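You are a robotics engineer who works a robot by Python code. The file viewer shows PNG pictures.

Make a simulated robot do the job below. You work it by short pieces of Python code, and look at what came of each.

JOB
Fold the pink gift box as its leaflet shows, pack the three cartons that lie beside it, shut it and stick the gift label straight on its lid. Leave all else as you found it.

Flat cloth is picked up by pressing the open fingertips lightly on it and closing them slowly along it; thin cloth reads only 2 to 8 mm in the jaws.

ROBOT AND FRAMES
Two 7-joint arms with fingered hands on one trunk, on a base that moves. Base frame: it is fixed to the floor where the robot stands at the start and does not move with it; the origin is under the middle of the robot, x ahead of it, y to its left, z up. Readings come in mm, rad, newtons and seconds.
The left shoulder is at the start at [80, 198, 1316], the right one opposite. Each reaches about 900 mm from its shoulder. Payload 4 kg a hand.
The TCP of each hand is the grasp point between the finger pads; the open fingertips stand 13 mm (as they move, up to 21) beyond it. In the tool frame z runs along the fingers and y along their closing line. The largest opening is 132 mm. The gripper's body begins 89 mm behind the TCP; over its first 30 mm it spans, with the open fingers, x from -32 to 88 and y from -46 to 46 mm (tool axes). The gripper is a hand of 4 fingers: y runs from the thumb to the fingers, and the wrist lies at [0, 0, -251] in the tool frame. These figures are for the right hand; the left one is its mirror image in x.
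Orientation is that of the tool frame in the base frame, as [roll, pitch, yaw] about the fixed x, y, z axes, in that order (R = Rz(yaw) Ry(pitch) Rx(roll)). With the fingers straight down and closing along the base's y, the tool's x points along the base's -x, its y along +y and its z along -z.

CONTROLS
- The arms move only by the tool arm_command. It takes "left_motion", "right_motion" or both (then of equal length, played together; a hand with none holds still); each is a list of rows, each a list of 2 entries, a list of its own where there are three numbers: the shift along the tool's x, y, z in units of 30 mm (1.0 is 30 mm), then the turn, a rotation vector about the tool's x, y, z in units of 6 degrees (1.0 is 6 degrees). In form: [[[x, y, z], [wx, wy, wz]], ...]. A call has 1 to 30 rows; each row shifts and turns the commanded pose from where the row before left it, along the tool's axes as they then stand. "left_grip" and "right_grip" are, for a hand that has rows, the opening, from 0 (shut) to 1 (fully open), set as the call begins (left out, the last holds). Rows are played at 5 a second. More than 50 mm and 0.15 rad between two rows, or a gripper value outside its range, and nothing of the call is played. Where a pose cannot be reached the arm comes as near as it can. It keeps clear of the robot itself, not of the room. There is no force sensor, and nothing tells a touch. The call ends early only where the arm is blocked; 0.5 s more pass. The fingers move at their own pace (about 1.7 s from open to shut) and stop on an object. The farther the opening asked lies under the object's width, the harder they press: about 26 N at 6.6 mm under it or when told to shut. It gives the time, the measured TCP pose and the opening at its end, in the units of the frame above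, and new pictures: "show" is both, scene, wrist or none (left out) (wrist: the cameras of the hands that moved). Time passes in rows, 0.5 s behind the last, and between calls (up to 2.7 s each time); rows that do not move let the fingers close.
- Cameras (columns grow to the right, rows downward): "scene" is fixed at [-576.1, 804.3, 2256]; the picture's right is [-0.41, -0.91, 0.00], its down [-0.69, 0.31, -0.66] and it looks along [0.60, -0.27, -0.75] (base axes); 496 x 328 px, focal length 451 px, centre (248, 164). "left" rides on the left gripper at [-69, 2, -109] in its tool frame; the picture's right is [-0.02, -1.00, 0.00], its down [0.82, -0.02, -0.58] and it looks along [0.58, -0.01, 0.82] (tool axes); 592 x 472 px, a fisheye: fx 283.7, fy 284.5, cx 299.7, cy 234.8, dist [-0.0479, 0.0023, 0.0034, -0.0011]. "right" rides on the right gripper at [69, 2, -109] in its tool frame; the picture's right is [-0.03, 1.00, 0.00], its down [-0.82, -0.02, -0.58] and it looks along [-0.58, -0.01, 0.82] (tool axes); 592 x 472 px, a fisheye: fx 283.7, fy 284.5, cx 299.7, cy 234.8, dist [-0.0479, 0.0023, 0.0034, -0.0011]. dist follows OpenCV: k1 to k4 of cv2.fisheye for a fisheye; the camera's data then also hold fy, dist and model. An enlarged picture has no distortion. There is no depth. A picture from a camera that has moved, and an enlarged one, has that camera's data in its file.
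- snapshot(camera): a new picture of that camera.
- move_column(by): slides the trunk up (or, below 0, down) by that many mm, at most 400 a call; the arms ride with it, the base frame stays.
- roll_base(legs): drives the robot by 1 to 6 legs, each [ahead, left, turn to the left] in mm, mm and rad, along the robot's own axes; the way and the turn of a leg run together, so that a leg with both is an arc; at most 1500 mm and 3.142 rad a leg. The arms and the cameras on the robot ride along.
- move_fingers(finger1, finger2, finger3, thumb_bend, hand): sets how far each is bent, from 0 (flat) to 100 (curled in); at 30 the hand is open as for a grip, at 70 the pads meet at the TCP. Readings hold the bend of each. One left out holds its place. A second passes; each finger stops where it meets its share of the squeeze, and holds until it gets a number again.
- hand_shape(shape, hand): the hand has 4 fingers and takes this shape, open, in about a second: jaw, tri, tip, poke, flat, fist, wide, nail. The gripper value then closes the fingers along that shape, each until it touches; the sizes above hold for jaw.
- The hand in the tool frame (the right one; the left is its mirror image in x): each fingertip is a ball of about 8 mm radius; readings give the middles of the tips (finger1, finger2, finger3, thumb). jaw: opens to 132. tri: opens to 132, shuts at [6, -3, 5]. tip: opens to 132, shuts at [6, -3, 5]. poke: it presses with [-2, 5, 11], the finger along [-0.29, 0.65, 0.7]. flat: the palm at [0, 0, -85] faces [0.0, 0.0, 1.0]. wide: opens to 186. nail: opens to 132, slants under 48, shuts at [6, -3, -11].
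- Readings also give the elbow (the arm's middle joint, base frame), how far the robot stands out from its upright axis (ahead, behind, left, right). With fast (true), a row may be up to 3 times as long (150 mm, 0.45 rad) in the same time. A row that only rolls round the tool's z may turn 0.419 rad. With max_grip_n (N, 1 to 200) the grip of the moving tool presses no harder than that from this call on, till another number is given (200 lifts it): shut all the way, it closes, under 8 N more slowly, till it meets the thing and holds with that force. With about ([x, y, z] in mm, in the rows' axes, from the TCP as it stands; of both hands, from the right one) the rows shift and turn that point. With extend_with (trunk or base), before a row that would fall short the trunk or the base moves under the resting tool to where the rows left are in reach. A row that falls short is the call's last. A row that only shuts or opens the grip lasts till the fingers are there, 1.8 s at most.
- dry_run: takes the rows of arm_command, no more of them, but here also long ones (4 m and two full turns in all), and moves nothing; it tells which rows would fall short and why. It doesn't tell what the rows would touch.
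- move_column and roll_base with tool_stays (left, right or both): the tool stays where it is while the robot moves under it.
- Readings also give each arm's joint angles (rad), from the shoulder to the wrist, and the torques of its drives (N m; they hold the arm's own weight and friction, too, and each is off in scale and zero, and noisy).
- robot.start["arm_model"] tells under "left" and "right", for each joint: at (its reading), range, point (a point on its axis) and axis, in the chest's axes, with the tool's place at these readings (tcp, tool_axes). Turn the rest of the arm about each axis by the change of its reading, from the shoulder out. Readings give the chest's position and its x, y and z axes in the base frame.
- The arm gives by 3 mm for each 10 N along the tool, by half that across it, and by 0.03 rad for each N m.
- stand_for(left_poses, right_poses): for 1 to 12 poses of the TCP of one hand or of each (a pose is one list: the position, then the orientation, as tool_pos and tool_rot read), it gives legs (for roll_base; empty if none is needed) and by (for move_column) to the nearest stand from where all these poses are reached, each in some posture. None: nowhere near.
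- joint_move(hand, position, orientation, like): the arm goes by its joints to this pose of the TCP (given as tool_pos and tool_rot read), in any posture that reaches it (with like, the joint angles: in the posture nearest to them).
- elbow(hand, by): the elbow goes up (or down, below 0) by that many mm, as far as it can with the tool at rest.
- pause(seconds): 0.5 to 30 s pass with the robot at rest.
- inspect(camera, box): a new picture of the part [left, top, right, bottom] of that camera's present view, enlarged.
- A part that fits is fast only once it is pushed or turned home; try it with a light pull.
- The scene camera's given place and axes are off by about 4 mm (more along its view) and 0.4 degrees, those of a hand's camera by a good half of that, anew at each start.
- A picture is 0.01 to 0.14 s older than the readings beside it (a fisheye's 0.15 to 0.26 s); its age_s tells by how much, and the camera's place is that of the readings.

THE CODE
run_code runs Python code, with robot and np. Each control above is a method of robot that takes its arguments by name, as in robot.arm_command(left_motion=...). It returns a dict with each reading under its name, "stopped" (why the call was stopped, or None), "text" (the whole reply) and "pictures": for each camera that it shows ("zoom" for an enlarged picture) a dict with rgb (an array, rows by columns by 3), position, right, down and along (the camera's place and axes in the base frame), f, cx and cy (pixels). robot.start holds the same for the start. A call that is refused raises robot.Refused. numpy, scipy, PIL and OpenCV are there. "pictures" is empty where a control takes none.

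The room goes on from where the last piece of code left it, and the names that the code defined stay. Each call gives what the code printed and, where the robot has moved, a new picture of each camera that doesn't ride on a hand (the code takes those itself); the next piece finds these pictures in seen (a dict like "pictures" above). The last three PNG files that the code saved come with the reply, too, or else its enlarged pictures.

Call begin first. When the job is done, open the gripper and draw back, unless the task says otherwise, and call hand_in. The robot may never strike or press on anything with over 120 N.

Request:
begin()

```text
The code runs in /workdir/runs/start0.
time_s: 0.0
left_tool_pos: [433.7, 305.1, 972.9]
left_tool_rot: [3.14, -0.001, -3.141]
left_width: 132.0
left_shape: jaw
left_bend: [30.0, 30.0, 30.0, 30.0]
left_fingertips: [[-18.3, 75.0, 6.0], [18.0, 74.1, 5.3], [17.6, -73.9, 5.5], [-18.3, -74.0, 4.1]]
left_joint angles: [0.297, -0.571, 1.662, 0.915, 1.126, -2.676, 2.4]
left_joint torques: [-1.44, 4.69, 15.68, 8.05, -0.01, -0.01, 0.03]
left_elbow: [152.2, 219.4, 1127.6]
right_tool_pos: [436.8, -373.0, 970.6]
right_tool_rot: [3.141, -0.002, -3.141]
right_width: 131.9
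right_shape: jaw
right_bend: [30.0, 30.0, 30.0, 30.0]
right_fingertips: [[18.3, 74.1, 4.8], [-18.0, 73.4, 5.2], [-17.7, -73.5, 4.9], [17.7, -74.5, 5.2]]
right_joint angles: [0.459, -0.346, 1.447, 0.955, 1.866, 2.841, -0.166]
right_joint torques: [-0.26, 5.87, 10.56, 5.09, -0.13, -0.12, -0.03]
right_elbow: [180.8, -247.3, 1111.4]
trunk travel left (down, up): [-725.0, 115.0]
robot x, y, heading: [-1.8, -1.0, -0.001]
stands out: [527.0, 275.0, 388.0, 456.0]
chest position: [2.6, -0.2, 1316.7]
chest axes: [[1.0, 0.0, -0.0016], [0.0, 1.0, 0.0002], [0.0016, -0.0002, 1.0]]
at 0 s; pictures: scene
```

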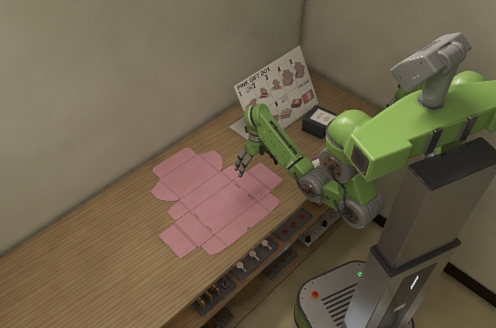

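```python
from PIL import Image
import cv2, json
def save(p,name,scale=1):
    im=Image.fromarray(np.asarray(p['rgb']).astype(np.uint8))
    if scale!=1: im=im.resize((int(im.width*scale),int(im.height*scale)),Image.LANCZOS)
    im.save(name)
print(robot.start.keys())
print(robot.start['arm_model'])
r=robot.inspect(camera='scene',box=[225,35,335,140]); save(r['pictures']['zoom'],'leaf.png')
print({k:v for k,v in r['pictures']['zoom'].items() if k!='rgb'}, r['pictures']['zoom']['rgb'].shape)
l=robot.snapshot(camera='left'); save(l['pictures']['left'],'l.png',1.5)
rr=robot.snapshot(camera='right'); save(rr['pictures']['right'],'r.png',1.5)
print({k:v for k,v in l['pictures']['left'].items() if k!='rgb'})
```

```text
dict_keys(['stopped', 'text', 'time_s', 'left_tool_pos', 'left_tool_rot', 'left_width', 'left_shape', 'left_bend', 'left_fingertips', 'left_joint angles', 'left_joint torques', 'left_elbow', 'right_tool_pos', 'right_tool_rot', 'right_width', 'right_shape', 'right_bend', 'right_fingertips', 'right_joint angles', 'right_joint torques', 'right_elbow', 'trunk travel left (down, up)', 'robot x, y, heading', 'stands out', 'chest position', 'chest axes', 'pictures', 'arm_model'])
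{'left': {'at': [0.29671, -0.57055, 1.66208, 0.91473, 1.12644, -2.67542, 2.40053], 'range': [[-1.8675, 1.8675], [-1.15192, 2.16421], [-0.45379, 1.65806], [0.03491, 2.56563], [-2.86234, 2.86234], [-2.86234, 2.86234], [-3.00197, 3.00197]], 'point': [[77.7, 197.8, 100.3], [77.8, 197.8, 0.2], [-8.7, 171.2, -141.2], [149.8, 219.6, -186.5], [249.0, 250.0, -177.8], [428.7, 305.0, -90.0], [429.0, 305.1, -160.0]], 'axis': [[-0.0016, 0.0002, 1.0], [0.2923, -0.9563, 0.0007], [0.2923, -0.9563, 0.0007], [0.2923, -0.9563, 0.0007], [-0.8664, -0.2652, -0.4231], [-0.641, -0.5848, 0.497], [-0.0035, -0.0015, 1.0]], 'slides': [False, False, False, False, False, False, False], 'tcp': [429.6, 305.4, -341.4], 'tool_axes': [[-1.0, 0.0007, -0.0035], [0.0007, 1.0, 0.0015], [0.0035, 0.0015, -1.0]]}, 'right': {'at': [0.4592, -0.34592, 1.44758, 0.95452, 1.86506, 2.84122, -0.16528], 'range': [[-1.8675, 1.8675], [-1.15192, 2.16421], [-0.45379, 1.65806], [0.03491, 2.56563], [-2.86234, 2.86234], [-2.86234, 2.86234], [-3.00197, 3.00197]], 'point': [[77.7, -197.3, 100.4], [77.8, -197.3, 0.3], [27.0, -172.1, -157.8], [176.0, -245.7, -201.3], [268.5, -291.4, -187.5], [432.8, -372.7, -90.4], [433.0, -372.7, -160.4]], 'axis': [[0.0016, -0.0002, -1.0], [-0.4432, -0.8964, -0.0006], [-0.4432, -0.8964, -0.0006], [-0.4432, -0.8964, -0.0006], [0.7921, -0.3919, 0.468], [0.8553, -0.1424, -0.4981], [0.0023, -0.0001, -1.0]], 'slides': [False, False, False, False, False, False, False], 'tcp': [433.4, -372.8, -341.7], 'tool_axes': [[-1.0, -0.0001, -0.0023], [-0.0001, 1.0, -0.0001], [0.0023, -0.0001, -1.0]]}}
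{'position': array([-576.1,  804.3, 2256. ]), 'right': array([-0.4139, -0.9103,  0.    ]), 'down': array([-0.6864,  0.3121, -0.6569]), 'along': array([ 0.598 , -0.2719, -0.754 ]), 'f': 1407.5, 'cx': 148.0, 'cy': 403.0, 'age_s': 0.098} (328, 496, 3)
{'position': array([ 501.3,  305.8, 1081.3]), 'right': array([ 0.0247, -0.9997, -0.0017]), 'down': array([-0.8165, -0.0211,  0.577 ]), 'along': array([-0.5769, -0.0128, -0.8168]), 'f': 283.7, 'cx': 299.7, 'cy': 234.8, 'fy': 284.5, 'dist': array([-0.0479,  0.0023,  0.0034, -0.0011]), 'model': 'fisheye', 'age_s': 0.251}
at 0 s; pictures: leaf.png, l.png, r.png
```

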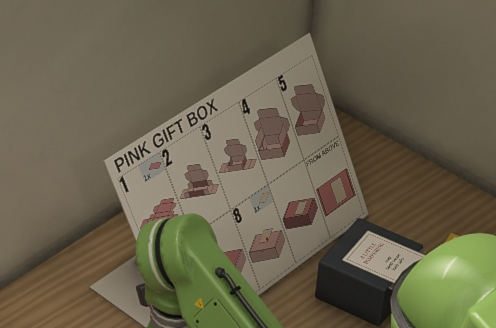

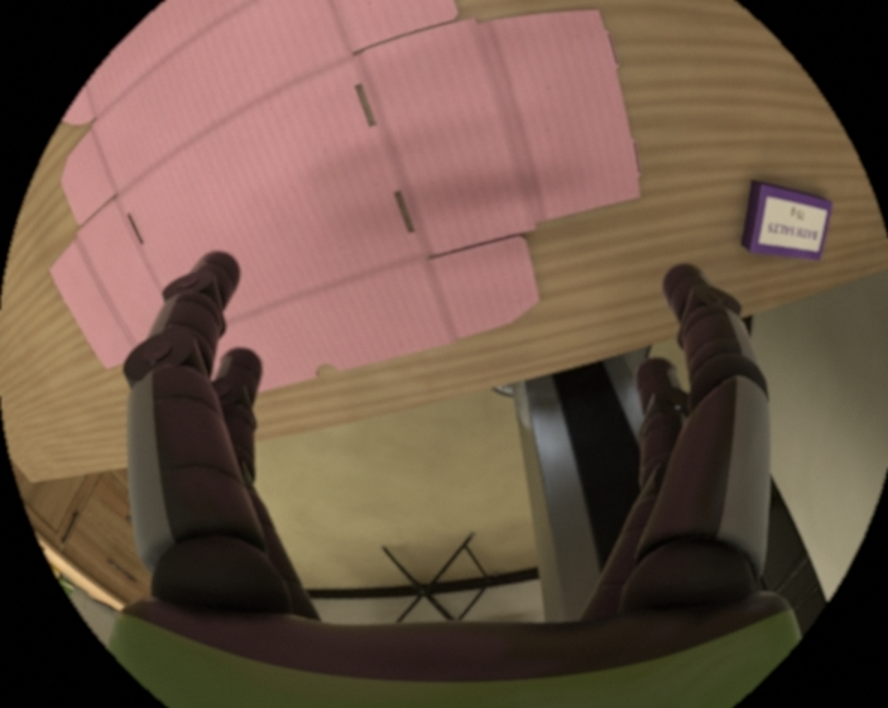

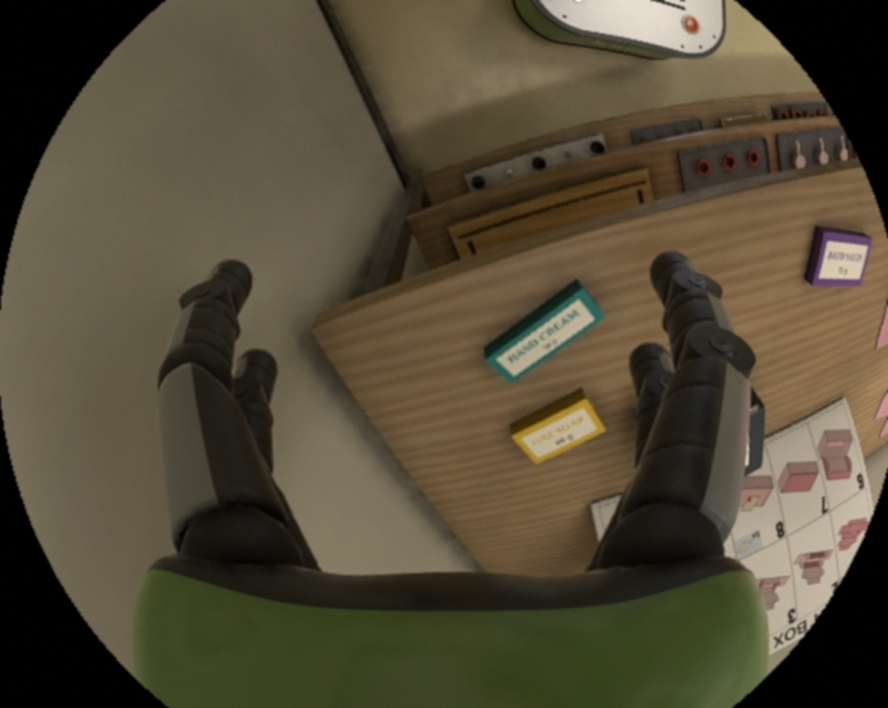

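```python
from scipy.spatial.transform import Rotation as Rot
import time
np.set_printoptions(precision=2,suppress=True,linewidth=150)
ST=dict(robot.start)
def upd(r):
    for k,v in r.items():
        if k not in('pictures',): ST[k]=v
    return r
def RM(rpy): return Rot.from_euler('xyz',rpy).as_matrix()
def RPY(R): return Rot.from_matrix(R).as_euler('xyz')
def pose(h): return np.array(ST[h+'_tool_pos'],float), RM(ST[h+'_tool_rot'])
def ray(p,u,v):
    if p.get('model')=='fisheye':
        K=np.array([[p['f'],0,p['cx']],[0,p['fy'],p['cy']],[0,0,1.]])
        xd=(u-p['cx'])/p['f']; yd=(v-p['cy'])/p['fy']; td=np.hypot(xd,yd); t=td; k=p['dist']
        for _ in range(20):
            t=td/(1+k[0]*t**2+k[1]*t**4+k[2]*t**6+k[3]*t**8)
        s=np.sin(t)/max(td,1e-9)
        d=np.array([xd*s,yd*s,np.cos(t)])
    else:
        d=np.array([(u-p['cx'])/p['f'],(v-p['cy'])/p.get('fy',p['f']),1.])
    w=d[0]*np.array(p['right'])+d[1]*np.array(p['down'])+d[2]*np.array(p['along'])
    return np.array(p['position'],float), w/np.linalg.norm(w)
def proj(p,X):
    X=np.atleast_2d(np.array(X,float))-np.array(p['position'])
    x=X@np.array(p['right']);y=X@np.array(p['down']);z=X@np.array(p['along'])
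    if p.get('model')=='fisheye':
        r=np.hypot(x,y); t=np.arctan2(r,z);k=p['dist']
        td=t*(1+k[0]*t**2+k[1]*t**4+k[2]*t**6+k[3]*t**8)
        return np.stack([p['cx']+p['f']*td*x/np.maximum(r,1e-9),p['cy']+p['fy']*td*y/np.maximum(r,1e-9)],1)
    return np.stack([p['cx']+p['f']*x/z,p['cy']+p.get('fy',p['f'])*y/z],1)
def onz(p,u,v,z):
    o,d=ray(p,u,v); return o+d*(z-o[2])/d[2]
def tri(obs):
    A=np.zeros((3,3));b=np.zeros(3);L=[]
    for p,u,v in obs:
        o,d=ray(p,u,v);M=np.eye(3)-np.outer(d,d);A+=M;b+=M@o;L.append((o,M))
    X=np.linalg.solve(A,b); return X,[float(np.linalg.norm(M@(X-o))) for o,M in L]
def ortho(p,z,x0,x1,y0,y1,s=2.0,grid=50,name=None):
    # top view: up=+x, left=+y
    xs=np.arange(x1,x0,-1/s);ys=np.arange(y1,y0,-1/s)
    Y,X=np.meshgrid(ys,xs)
    P=np.stack([X.ravel(),Y.ravel(),np.full(X.size,z)],1)
    uv=proj(p,P).astype(np.float32)
    im=cv2.remap(np.asarray(p['rgb']).astype(np.uint8),uv[:,0].reshape(X.shape),uv[:,1].reshape(X.shape),cv2.INTER_CUBIC)
    im=np.ascontiguousarray(im)
    if grid:
        for x in np.arange(np.ceil(x0/grid)*grid,x1,grid):
            r=int((x1-x)*s); cv2.line(im,(0,r),(12,r),(255,255,0),1); cv2.putText(im,str(int(x)),(14,r+4),0,0.4,(255,255,0),1)
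            for y in np.arange(np.ceil(y0/grid)*grid,y1,grid):
                c=int((y1-y)*s); cv2.drawMarker(im,(c,r),(0,255,255),cv2.MARKER_CROSS,5,1)
        for y in np.arange(np.ceil(y0/grid)*grid,y1,grid):
            c=int((y1-y)*s); cv2.line(im,(c,0),(c,12),(255,255,0),1); cv2.putText(im,str(int(y)),(c-12,24),0,0.4,(255,255,0),1)
    if name: Image.fromarray(im).save(name)
    return im
L0=l['pictures']['left'];R0=rr['pictures']['right'];S0=robot.start['pictures']['scene']
print({k:v for k,v in R0.items() if k!='rgb'})
print(tri([(L0,790/1.5,224/1.5),(R0,843/1.5,259/1.5)]))
r=robot.inspect(camera='scene',box=[140,130,300,270]); save(r['pictures']['zoom'],'a.png',2);S1=r['pictures']['zoom']
save(S0,'s.png',2.5)
```

```text
{'position': array([ 367.8, -370.5, 1082.2]), 'right': array([ 0.02,  1.  , -0.  ]), 'down': array([ 0.82, -0.02,  0.58]), 'along': array([ 0.58, -0.02, -0.82]), 'f': 283.7, 'cx': 299.7, 'cy': 234.8, 'fy': 284.5, 'dist': array([-0.05,  0.  ,  0.  , -0.  ]), 'model': 'fisheye', 'age_s': 0.195}
(array([452.7 ,  18.22, 814.35]), [0.8430097989898394, 0.8430097989898127])
at 0 s; pictures: a.png, s.png
```

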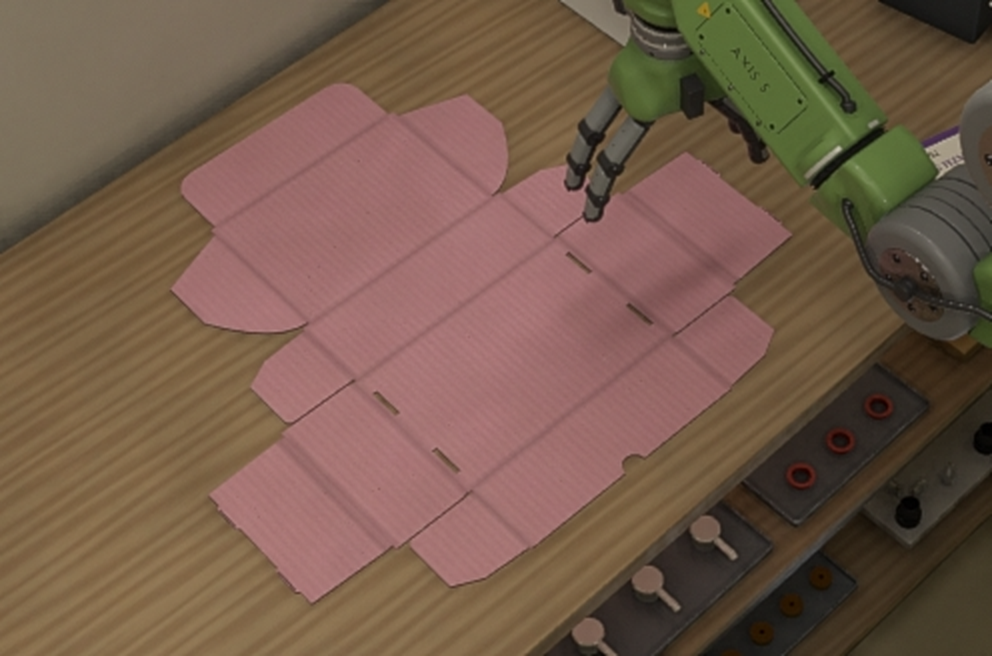

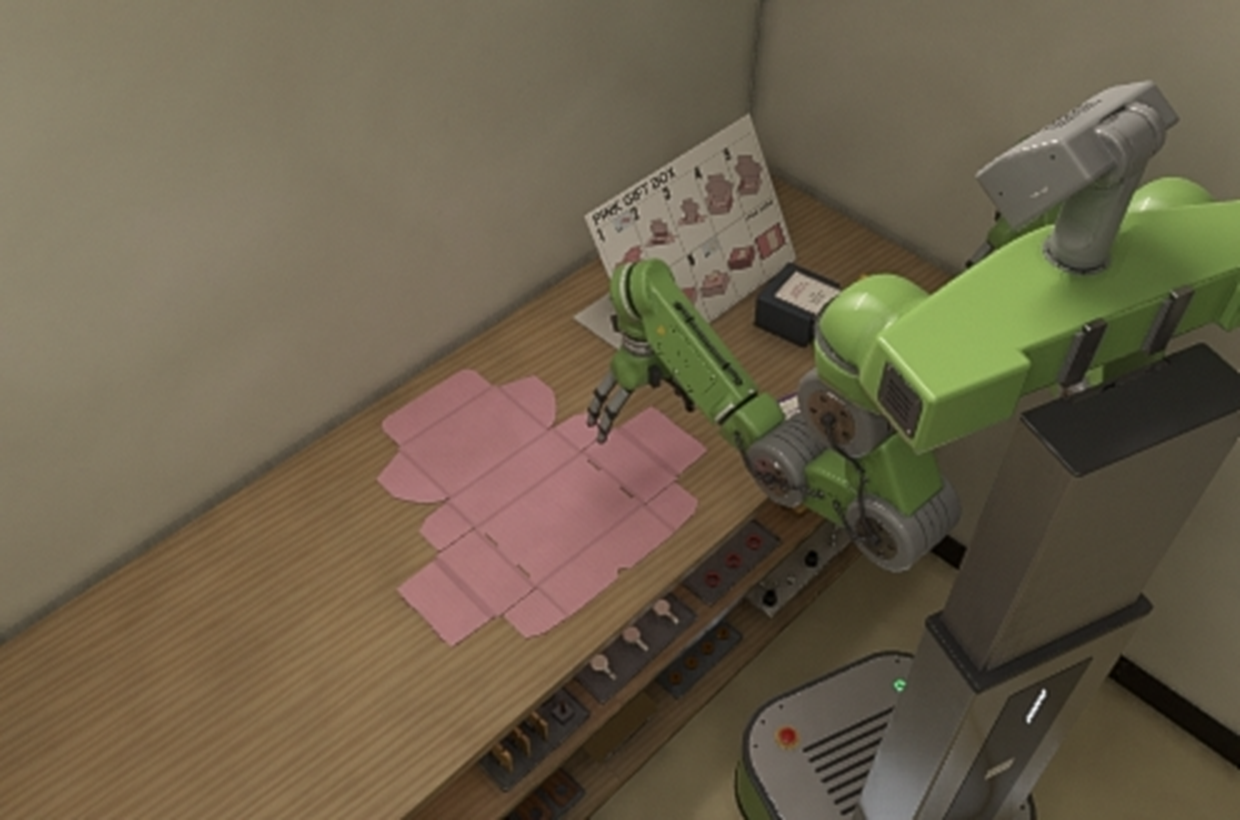

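```python
for (a,b) in [((578,262),(365,105)),((639,314),(404,211)),((386,403),(136,229)),((791,234),(640,196)),((687,153),(600,11))]:
    print(tri([(S1,a[0]/2,a[1]/2),(L0,b[0]/1.5,b[1]/1.5)]))
ortho(S0,790,250,1100,-600,900,s=0.8,grid=100,name='o.png')
```

```text
(array([495.39, 363.66, 788.62]), [1.1574243740739683, 1.1574243740739727])
(array([418.14, 338.36, 792.5 ]), [2.439899585996432, 2.439899585996456])
(array([421.85, 573.56, 796.46]), [2.326726332981818, 2.32672633298156])
(array([442.72, 174.73, 797.69]), [6.988500256900312, 6.988500256900325])
(array([580.93, 210.27, 778.21]), [6.738174554923276, 6.738174554923271])
at 0 s; pictures: o.png
```

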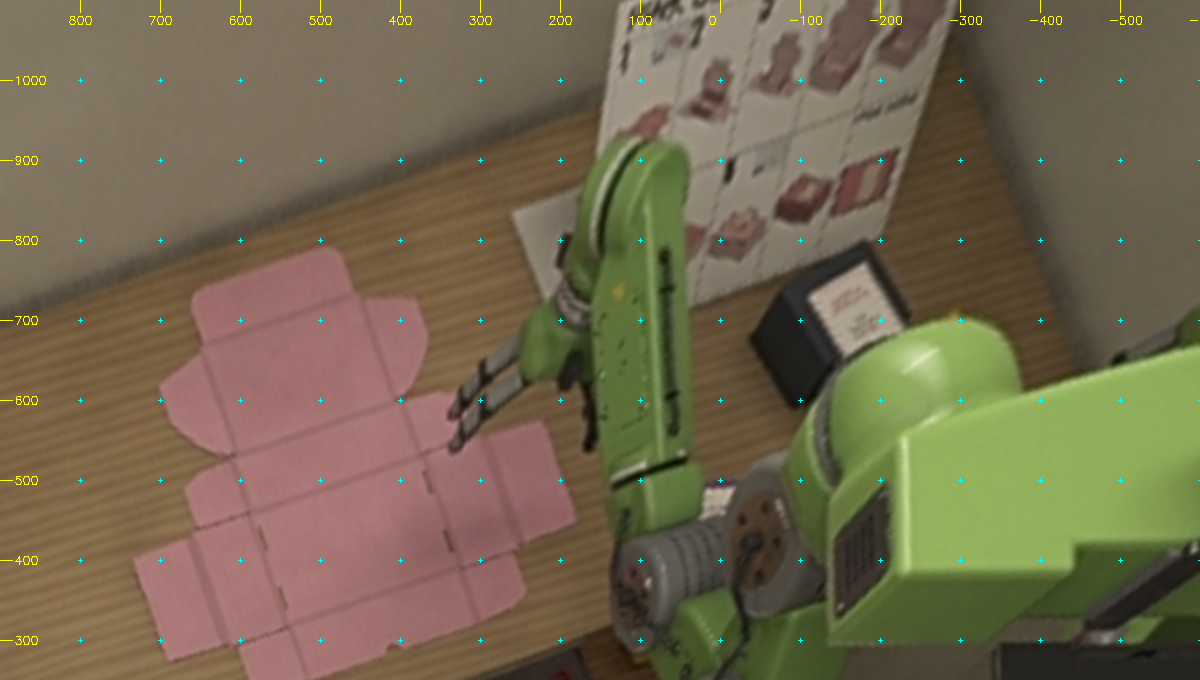

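```python
from scipy.spatial.transform import Slerp
CMD={h:pose(h) for h in('left','right')}
def sync(h=None):
    for k in ([h] if h else ('left','right')): CMD[k]=pose(k)
def Rz(d): return Rot.from_euler('z',d,degrees=True).as_matrix()
def Ry(d): return Rot.from_euler('y',d,degrees=True).as_matrix()
def Rx(d): return Rot.from_euler('x',d,degrees=True).as_matrix()
DOWN=np.diag([-1.,1,-1])
def nrows(a,b,step,astep):
    d=np.linalg.norm(b[0]-a[0]); an=np.degrees(np.linalg.norm(Rot.from_matrix(a[1].T@b[1]).as_rotvec()))
    return max(1,int(np.ceil(d/step-1e-6)),int(np.ceil(an/astep-1e-6)))
def interp(a,b,n):
    rv=Rot.from_matrix(a[1].T@b[1]).as_rotvec()
    return [(a[0]+(b[0]-a[0])*i/n, a[1]@Rot.from_rotvec(rv*i/n).as_matrix()) for i in range(1,n+1)]
def torows(a,seq):
    rows=[]
    for b in seq:
        rows.append([list(map(float,a[1].T@(b[0]-a[0])/30)),list(map(float,np.degrees(Rot.from_matrix(a[1].T@b[1]).as_rotvec())/6))]); a=b
    return rows
PIC={}
def report(hs):
    for h in hs:
        p,R=pose(h); e=p-CMD[h][0]; ea=np.degrees(Rot.from_matrix(R@CMD[h][1].T).as_rotvec())
        print(h,'pos',p,'err',e,'aerr',ea,'w',ST[h+'_width'],'t',ST['time_s'])
def play(seqs,grips={},show='none',quiet=False,**kw):
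    n=max(len(s) for s in seqs.values())
    seqs={h:list(s)+[s[-1]]*(n-len(s)) for h,s in seqs.items()}
    for i in range(0,n,30):
        a={}
        for h,s in seqs.items():
            a[h+'_motion']=torows(CMD[h],s[i:i+30])
            if i==0 and grips.get(h) is not None: a[h+'_grip']=float(grips[h])
        if i+30>=n and show!='none': a['show']=show
        r=upd(robot.arm_command(**a,**kw))
        PIC.update(r.get('pictures',{}))
        for h,s in seqs.items(): CMD[h]=s[i:i+30][-1]
        if r['stopped']:
            print('STOPPED',r['stopped']); print(r['text'][:600]); report(seqs)
            for h in seqs: sync(h)
            return r
    if not quiet: report(seqs)
    return r
def plan(h,wps,step=30,astep=7):
    a=CMD[h]; seq=[]
    for w in wps:
        b=(np.array(w[0],float) if w[0] is not None else a[0], w[1] if len(w)>1 and w[1] is not None else a[1])
        seq+=interp(a,b,nrows(a,b,w[2] if len(w)>2 else step,astep)); a=b
    return seq
def go(h,p=None,R=None,step=30,astep=7,grip=None,**kw):
    return play({h:plan(h,[(p,R)],step,astep)},{h:grip},**kw)
def path(h,wps,step=30,astep=7,grip=None,**kw):
    return play({h:plan(h,wps,step,astep)},{h:grip},**kw)
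def dry(h,wps):
    seq=plan(h,wps,step=150,astep=25)
    r=robot.dry_run(**{h+'_motion':torows(CMD[h],seq)}); return r['text']
def snap(c,name=None,scale=1.5):
    p=robot.snapshot(camera=c)['pictures'][c]; PIC[c]=p
    if name: save(p,name,scale)
    return p
def zoom(c,box,name=None,scale=1.5):
    p=robot.inspect(camera=c,box=[int(b) for b in box])['pictures']['zoom']
    if name: save(p,name,scale)
    return p
Rl=Rz(17)@Ry(-30)@DOWN
print(Rl[:,2])
print(dry('right',[([560,-150,1020],Rl)]))
```

```text
[ 0.48  0.15 -0.87]
every row is in reach
right fingertips at the last pose, as now bent (base frame): [[525.0, -83.0, 1009.0], [554.0, -74.0, 1027.0], [598.0, -215.0, 1027.0], [568.0, -225.0, 1009.0]]
at 0 s; pictures: scene
```

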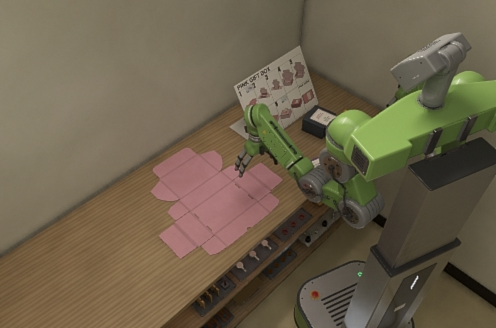

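```python
Rl=Rz(17)@Ry(-45)@DOWN
print(dry('right',[([640,-130,980],Rl)]))
go('right',[640,-130,980],Rl)
p=snap('right'); Image.fromarray(p['rgb']).rotate(180).resize((1184,944),Image.LANCZOS).save('r.png')
```

```text
every row is in reach
right fingertips at the last pose, as now bent (base frame): [[609.0, -62.0, 966.0], [633.0, -54.0, 991.0], [676.0, -196.0, 992.0], [652.0, -203.0, 966.0]]
right pos [ 637.5 -130.1  981.5] err [-2.5 -0.1  1.5] aerr [ 0.01 -0.09 -0.08] w 131.9 t 3.3
at 3 s; pictures: scene, r.png
```

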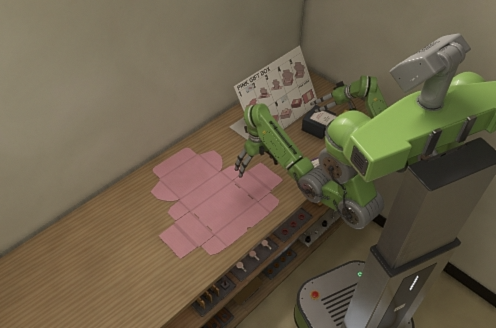

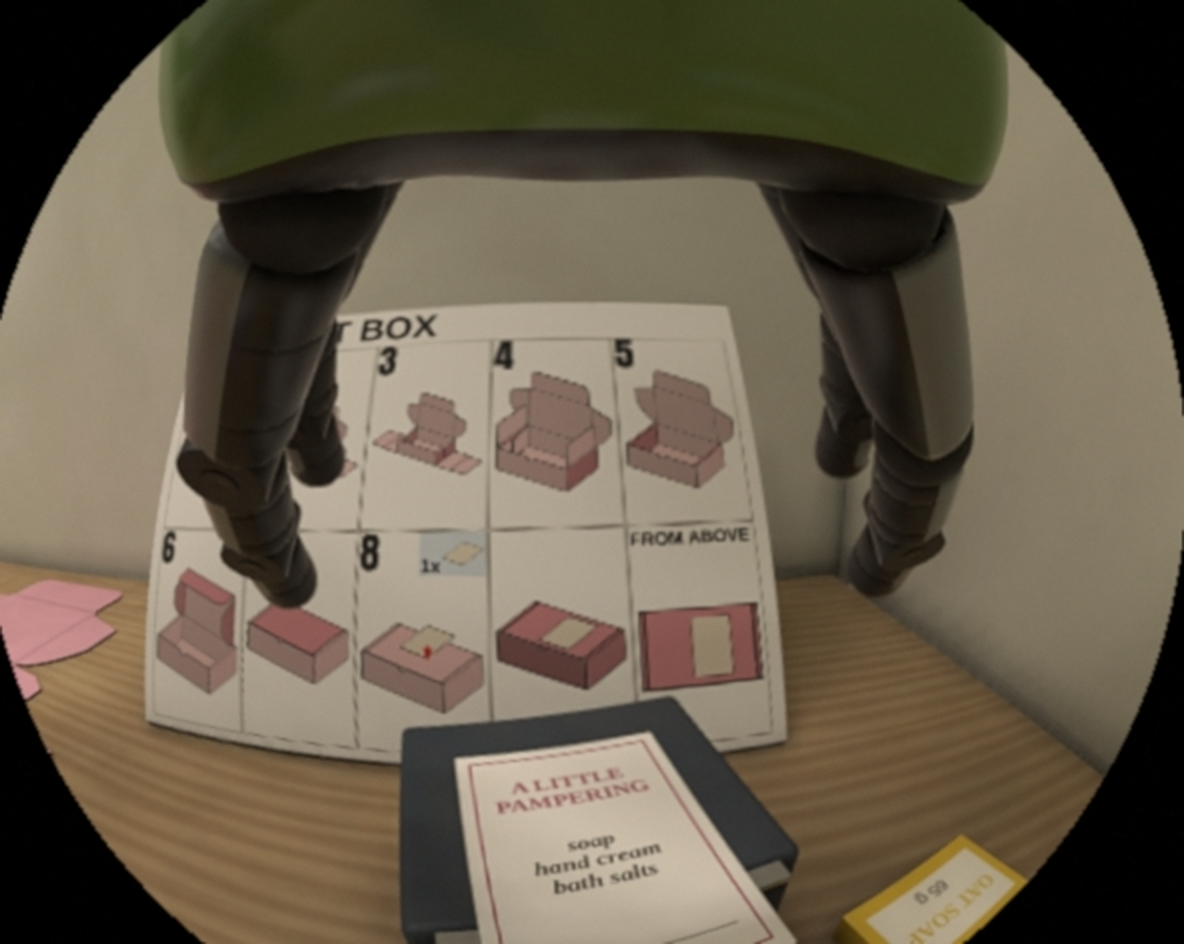

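```python
go('right',[730,-40,1000],Rz(17)@Ry(-40)@DOWN)
p=snap('right'); Image.fromarray(p['rgb']).rotate(180).resize((1184,944),Image.LANCZOS).save('r.png')
```

```text
right pos [ 730.1  -39.2 1001.5] err [0.1 0.8 1.5] aerr [ 0.17 -0.   -0.16] w 131.9 t 4.9
at 5 s; pictures: scene, r.png
```

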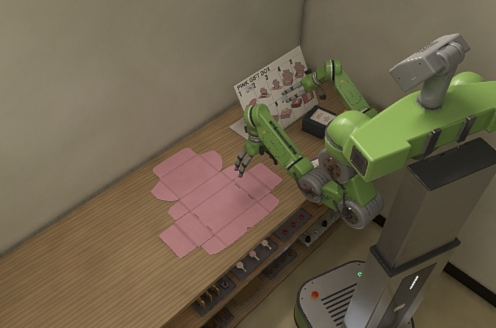

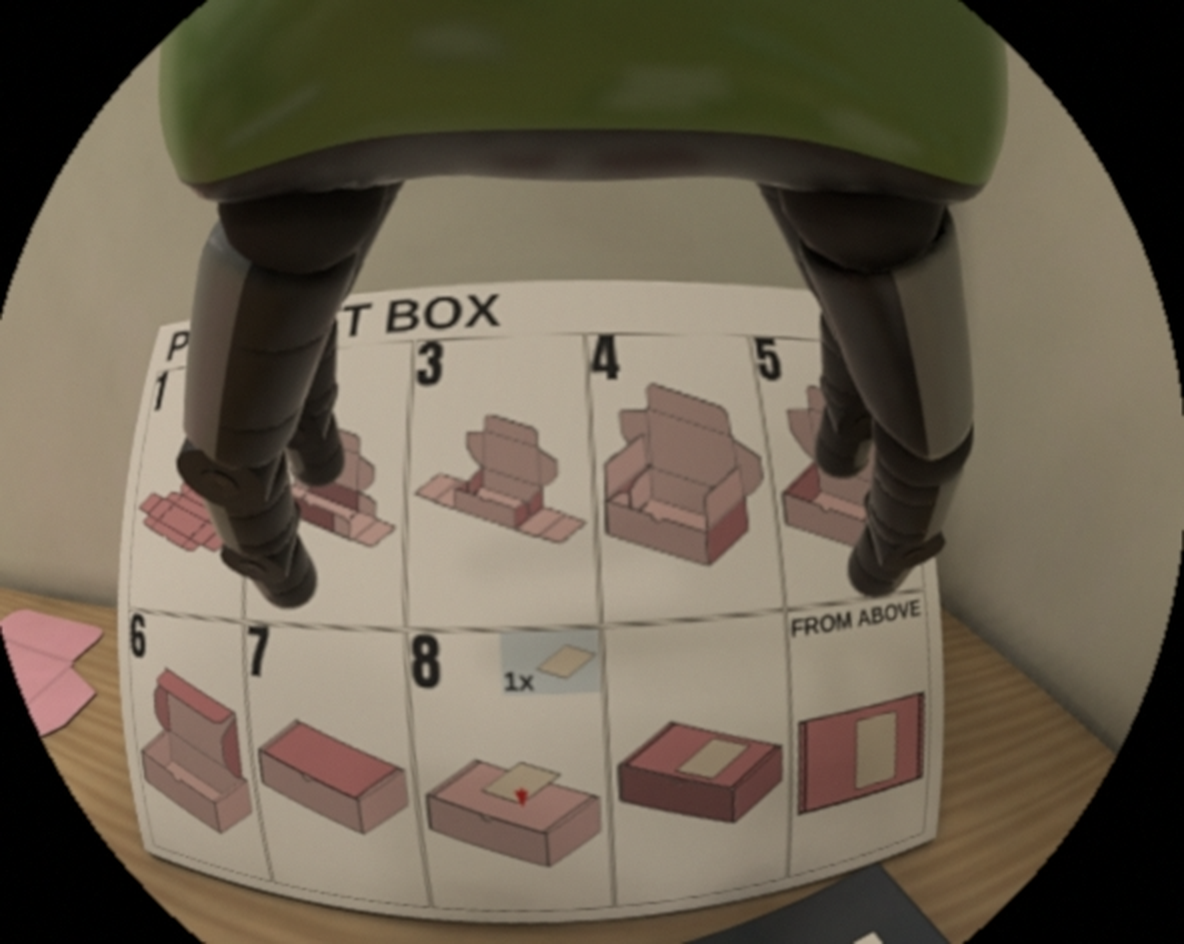

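```python
def zr(box,name):
    # box in the rotated 2x picture
    b=[592-box[2]/2,472-box[3]/2,592-box[0]/2,472-box[1]/2]
    p=zoom('right',b); Image.fromarray(p['rgb']).rotate(180).resize((1036,826),Image.LANCZOS).save(name); return p
zr([400,340,800,600],'z1.png')
ZL=zr([600,600,950,880],'z2.png')
go('right',[700,55,1010],Rz(17)@Ry(-40)@DOWN)
p=snap('right'); 
zr([300,330,900,900],'z3.png');
```

```text
right pos [ 698.5   53.5 1009.4] err [-1.5 -1.5 -0.6] aerr [ 0.24 -0.1  -0.01] w 131.9 t 6.3
at 6 s; pictures: scene, z1.png, z2.png, z3.png
```

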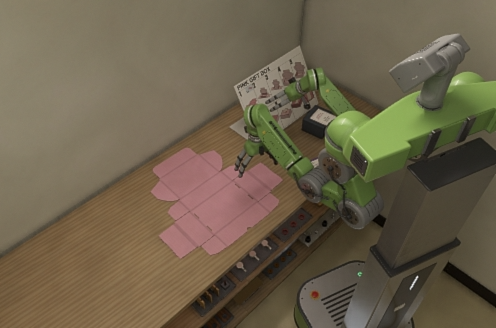

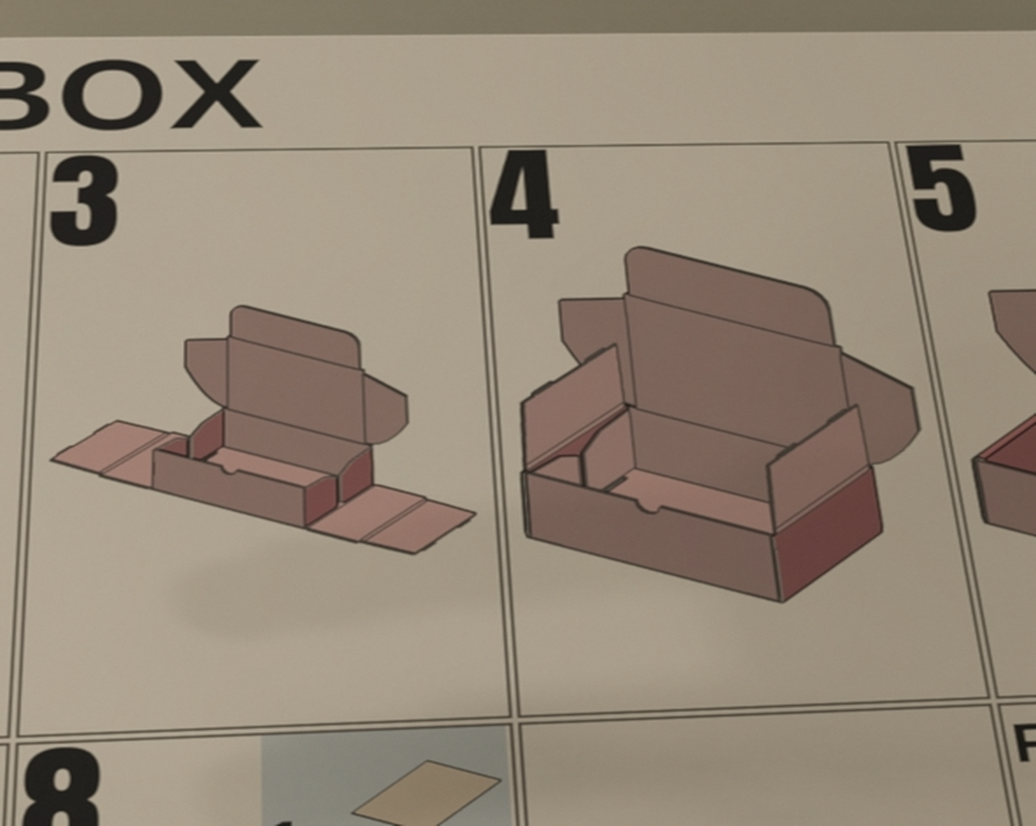

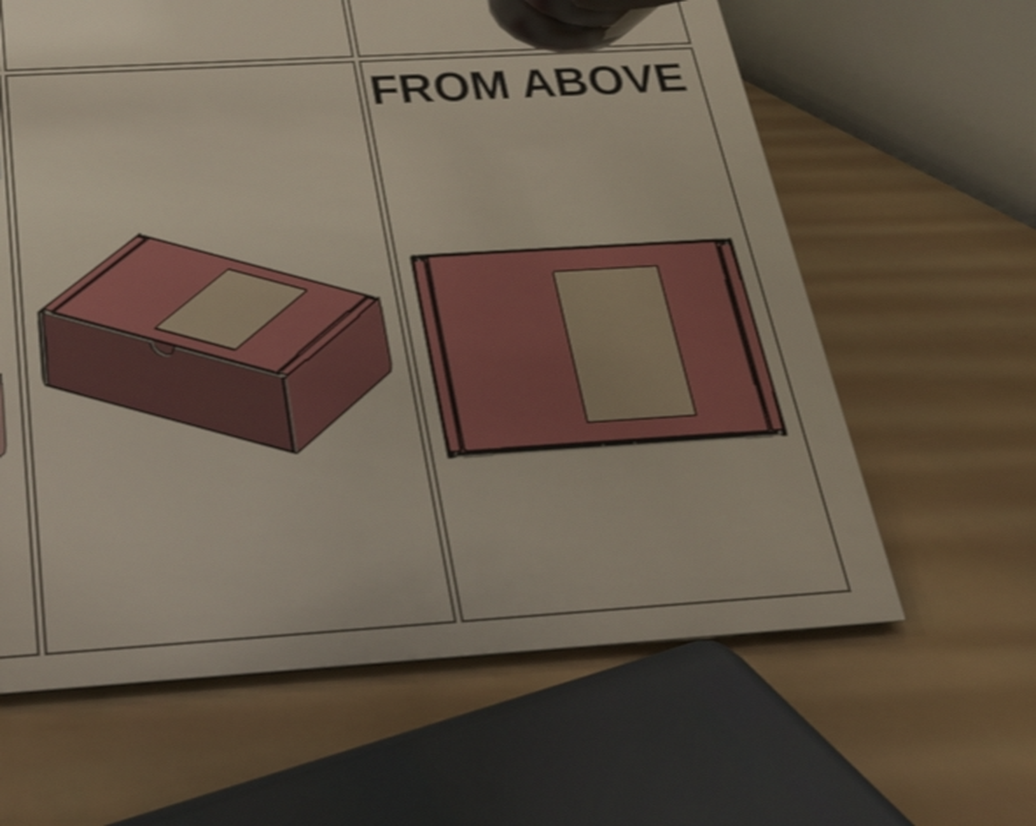

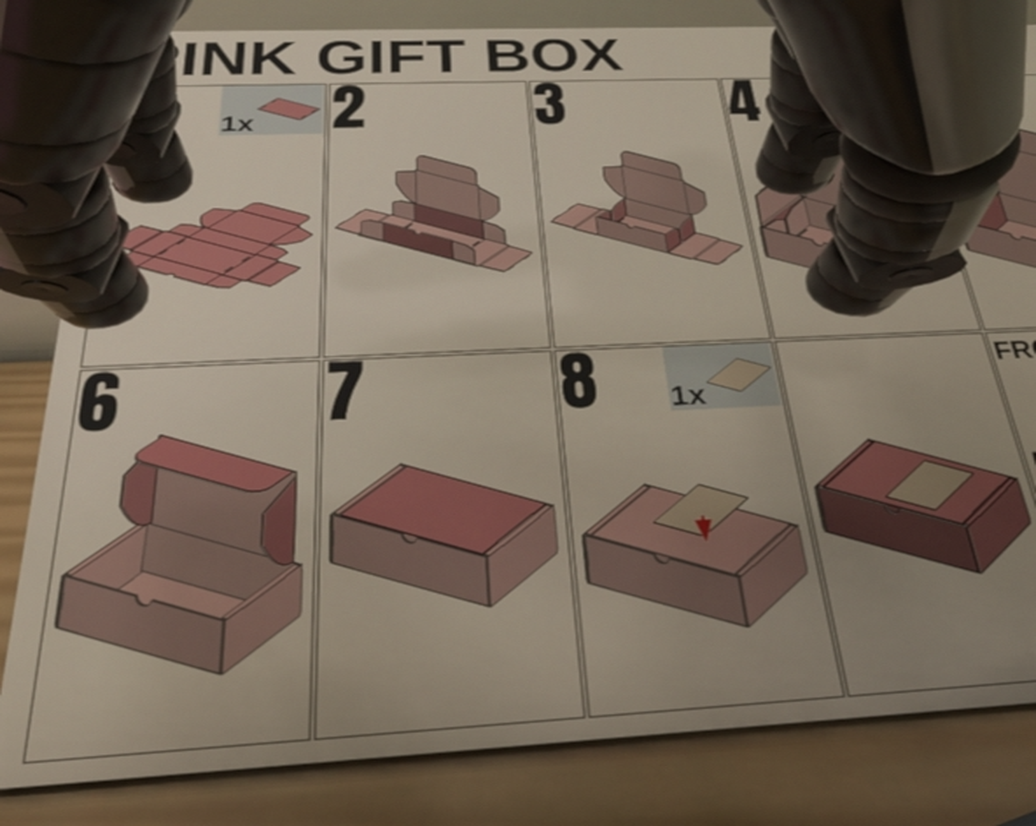

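```python
go('right',[480,-200,1010],Rz(17)@DOWN)
R1=snap('right','r.png')
Rv=Rz(17)@Ry(-35)@DOWN
print(dry('left',[([470,470,1050],Rv)]))
go('left',[470,470,1050],Rv)
L1=snap('left','l.png')
ortho(L1,790,200,850,150,780,s=1.6,name='o.png');
```

```text
right pos [ 479.2 -199.8 1009.5] err [-0.8  0.2 -0.5] aerr [ 0.43 -0.71  0.11] w 131.9 t 9.2
every row is in reach
left fingertips at the last pose, as now bent (base frame): [[463.0, 546.0, 1057.0], [435.0, 537.0, 1036.0], [478.0, 396.0, 1036.0], [507.0, 404.0, 1057.0]]
left pos [ 469.4  471.  1048.5] err [-0.6  1.  -1.5] aerr [-0.16  0.12 -0.21] w 132.0 t 11.2
at 11 s; pictures: scene, r.png, l.png, o.png
```

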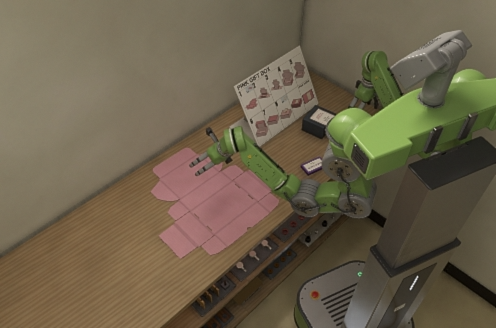

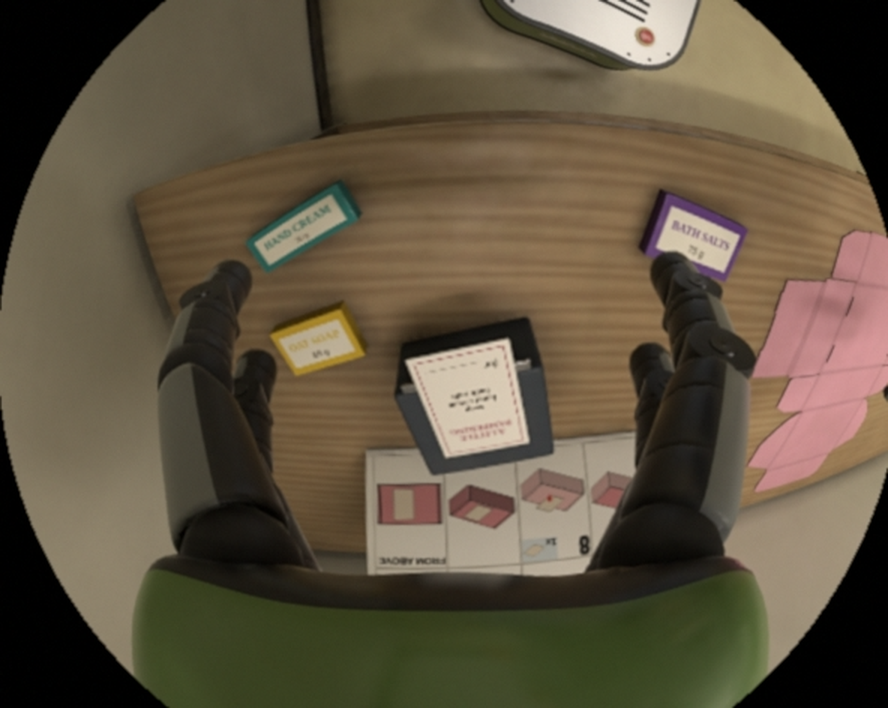

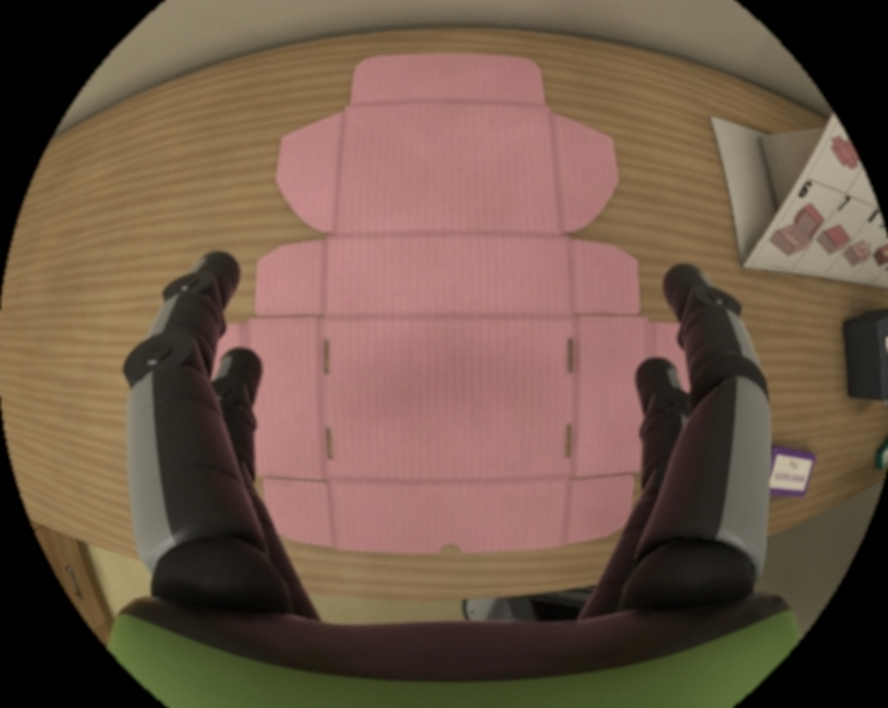

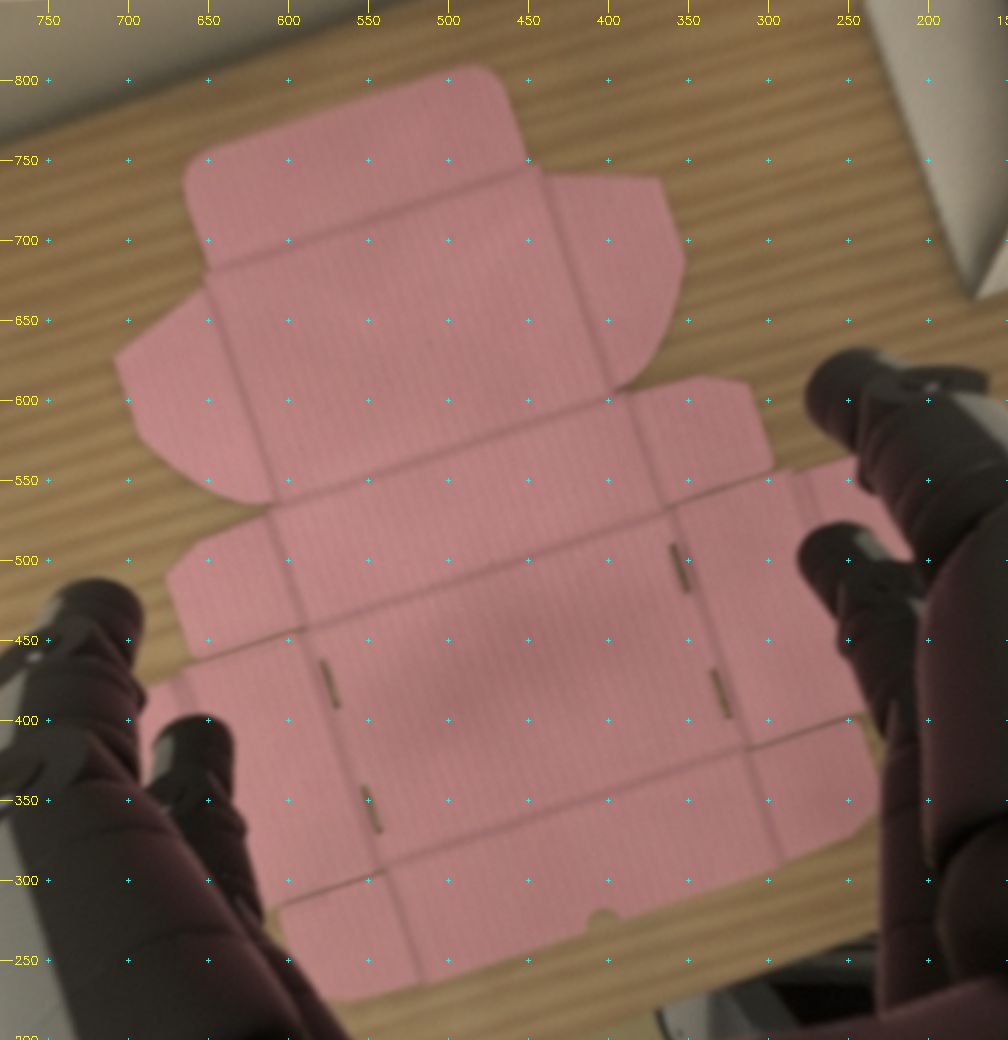

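```python
for (a,b) in [((570,355),(365,105)),((568,441),(404,211)),((326,356),(136,229))]:
    print(tri([(L1,a[0]/1.5,a[1]/1.5),(L0,b[0]/1.5,b[1]/1.5)]))
go('left',[430,330,1010],Rz(17)@DOWN)
r=upd(robot.roll_base(legs=[[0,0,np.radians(17.3)],[0,305,0]]))
print(r['text'])
sync()
```

```text
(array([494.37, 359.44, 804.4 ]), [0.7629558259655974, 0.762955825965634])
(array([418.95, 334.6 , 803.12]), [1.327325368644956, 1.3273253686450022])
(array([424.33, 570.69, 801.78]), [0.36739136465432964, 0.36739136465423694])
left pos [ 429.8  335.8 1009.6] err [-0.2  5.8 -0.4] aerr [ 0.52 -1.4  -0.12] w 132.0 t 13.4
time_s: 16.6
left_tool_pos: [222.4, 726.6, 1010.1]
left_tool_rot: [3.138, 0.026, -2.546]
left_width: 132.0
left_shape: jaw
left_bend: [30.0, 30.0, 30.0, 30.0]
left_fingertips: [[-18.3, 75.0, 6.0], [18.0, 74.1, 5.3], [17.6, -73.9, 5.5], [-18.3, -74.0, 4.1]]
left_joint angles: [0.377, -0.527, 1.682, 0.925, 1.272, -2.836, 2.761]
left_joint torques: [-0.69, 5.06, 14.96, 7.65, 0.06, 0.06, 0.01]
left_elbow: [-5.0, 546.7, 1146.6]
right_tool_pos: [431.6, 233.1, 1010.0]
right_tool_rot: [3.141, 0.011, -2.541]
right_width: 131.9
right_shape: jaw
right_bend: [30.0, 30.0, 30.0, 30.0]
right_fingertips: [[18.3, 74.1, 4.8], [-18.0, 73.4, 5.2], [-17.7, -73.5, 4.9], [17.7, -74.5, 5.2]]
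right_joint angles: [0.005, -0.361, 1.602, 0.833, 1.84, 2.869, -0.035]
right_joint torques: [-0.8, 5.87, 10.68, 5.15, -0.18, -0.06, -0.01]
right_elbow: [154.6, 150.5, 1147.1]
trunk travel left (down, up): [-734.0, 106.0]
robot x, y, heading: [-87.5, 281.8, 0.303]
stands out: [533.0, 275.0, 421.0, 288.0]
chest position: [-85.4, 279.3, 1324.6]
chest axes: [[0.955, 0.2966, -0.0017], [-0.2966, 0.955, 0.002], [0.0022, -0.0014, 1.0]]
at 17 s; pictures: scene
```

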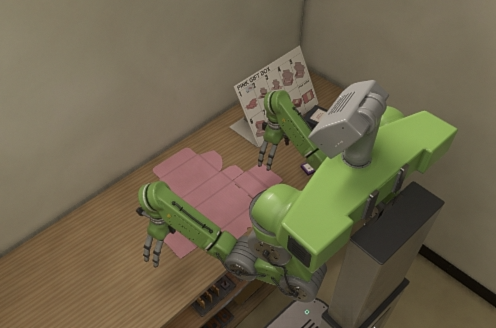

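```python
WR=Rz(17.3); WO=np.array([419.,451.,800.])
def toW(p): return WR.T@(np.array(p,float)-WO)
def fromW(p): return WR@np.array(p,float)+WO
def pose(h): return toW(ST[h+'_tool_pos']), WR.T@RM(ST[h+'_tool_rot'])
def picW(p):
    if p.get('W'): return p
    q=dict(p); q['position']=toW(p['position'])
    for k in('right','down','along'): q[k]=WR.T@np.array(p[k])
    q['W']=True; return q
def snap(c,name=None,scale=1.5):
    p=picW(robot.snapshot(camera=c)['pictures'][c]); PIC[c]=p
    if name: save(p,name,scale)
    return p
def zoom(c,box,name=None,scale=1.5):
    p=picW(robot.inspect(camera=c,box=[int(b) for b in box])['pictures']['zoom'])
    if name: save(p,name,scale)
    return p
L0,L1,R0,R1,S0,S1=[picW(p) for p in (L0,L1,R0,R1,S0,S1)]
sync(); print(CMD)
print('robot',toW([ST['robot x, y, heading'][0],ST['robot x, y, heading'][1],800]))
def tips(h):
    p,R=pose(h); return np.array([p+R@np.array(t) for t in ST[h+'_fingertips']])
def mosaic(c,z,x0,x1,y0,y1,s=2.0,tile=150,name=None,grid=50):
    # sharp top view from enlarged tiles
    base=snap(c); out=ortho(base,z,x0,x1,y0,y1,s,grid=0)
    H,Wd=out.shape[:2]; ps=[]
    for xa in np.arange(x1,x0,-tile):
        for ya in np.arange(y1,y0,-tile):
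            xb=max(x0,xa-tile); yb=max(y0,ya-tile)
            uv=proj(base,[[x,y,z] for x in(xa,(xa+xb)/2,xb) for y in(ya,(ya+yb)/2,yb)])
            b=[max(0,uv[:,0].min()-8),max(0,uv[:,1].min()-8),min(base['rgb'].shape[1],uv[:,0].max()+8),min(base['rgb'].shape[0],uv[:,1].max()+8)]
            if b[2]-b[0]<10 or b[3]-b[1]<10: continue
            try: p=zoom(c,b)
            except Exception as e: print(e); continue
            o=ortho(p,z,x0,x1,y0,y1,s,grid=0)
            r0,r1,c0,c1=[int(round(q)) for q in((x1-xa)*s,(x1-xb)*s,(y1-ya)*s,(y1-yb)*s)]
            m=o[r0:r1,c0:c1].sum(2)>0
            out[r0:r1,c0:c1][m]=o[r0:r1,c0:c1][m]
    if grid: drawgrid(out,x0,x1,y0,y1,s,grid)
    if name: Image.fromarray(out).save(name)
    return out
def drawgrid(im,x0,x1,y0,y1,s,grid):
    for x in np.arange(np.ceil(x0/grid)*grid,x1,grid):
        r=int(round((x1-x)*s)); cv2.line(im,(0,r),(12,r),(255,255,0),1); cv2.putText(im,str(int(x)),(14,r+4),0,0.4,(255,255,0),1)
        for y in np.arange(np.ceil(y0/grid)*grid,y1,grid):
            c=int(round((y1-y)*s)); cv2.drawMarker(im,(c,r),(0,255,255),cv2.MARKER_CROSS,5,1)
    for y in np.arange(np.ceil(y0/grid)*grid,y1,grid):
        c=int(round((y1-y)*s)); cv2.line(im,(c,0),(c,12),(255,255,0),1); cv2.putText(im,str(int(y)),(c-12,24),0,0.4,(255,255,0),1)
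Rv=Ry(-20)@DOWN
print(dry('left',[([-60,30,220],Rv)]))
go('left',[-60,30,220],Rv)
L2=snap('left')
M=mosaic('left',3,-220,400,-310,310,s=2,tile=155,name='o.png')
```

```text
{'left': (array([-105.75,  321.6 ,  210.1 ]), array([[-0.96, -0.29,  0.02],
       [-0.29,  0.96,  0.01],
       [-0.03,  0.  , -1.  ]])), 'right': (array([ -52.77, -211.79,  210.  ]), array([[-0.96, -0.29,  0.01],
       [-0.29,  0.96,  0.  ],
       [-0.01,  0.  , -1.  ]]))}
robot [-533.9   -10.93    0.  ]
every row is in reach
left fingertips at the last pose, as now bent (base frame): [[349.0, 541.0, 1022.0], [317.0, 531.0, 1009.0], [361.0, 390.0, 1010.0], [394.0, 400.0, 1022.0]]
left pos [-56.96  35.02 218.  ] err [ 3.04  5.02 -2.  ] aerr [-0.09 -0.11  0.06] w 132.0 t 19.6
at 20 s; pictures: scene, o.png
```

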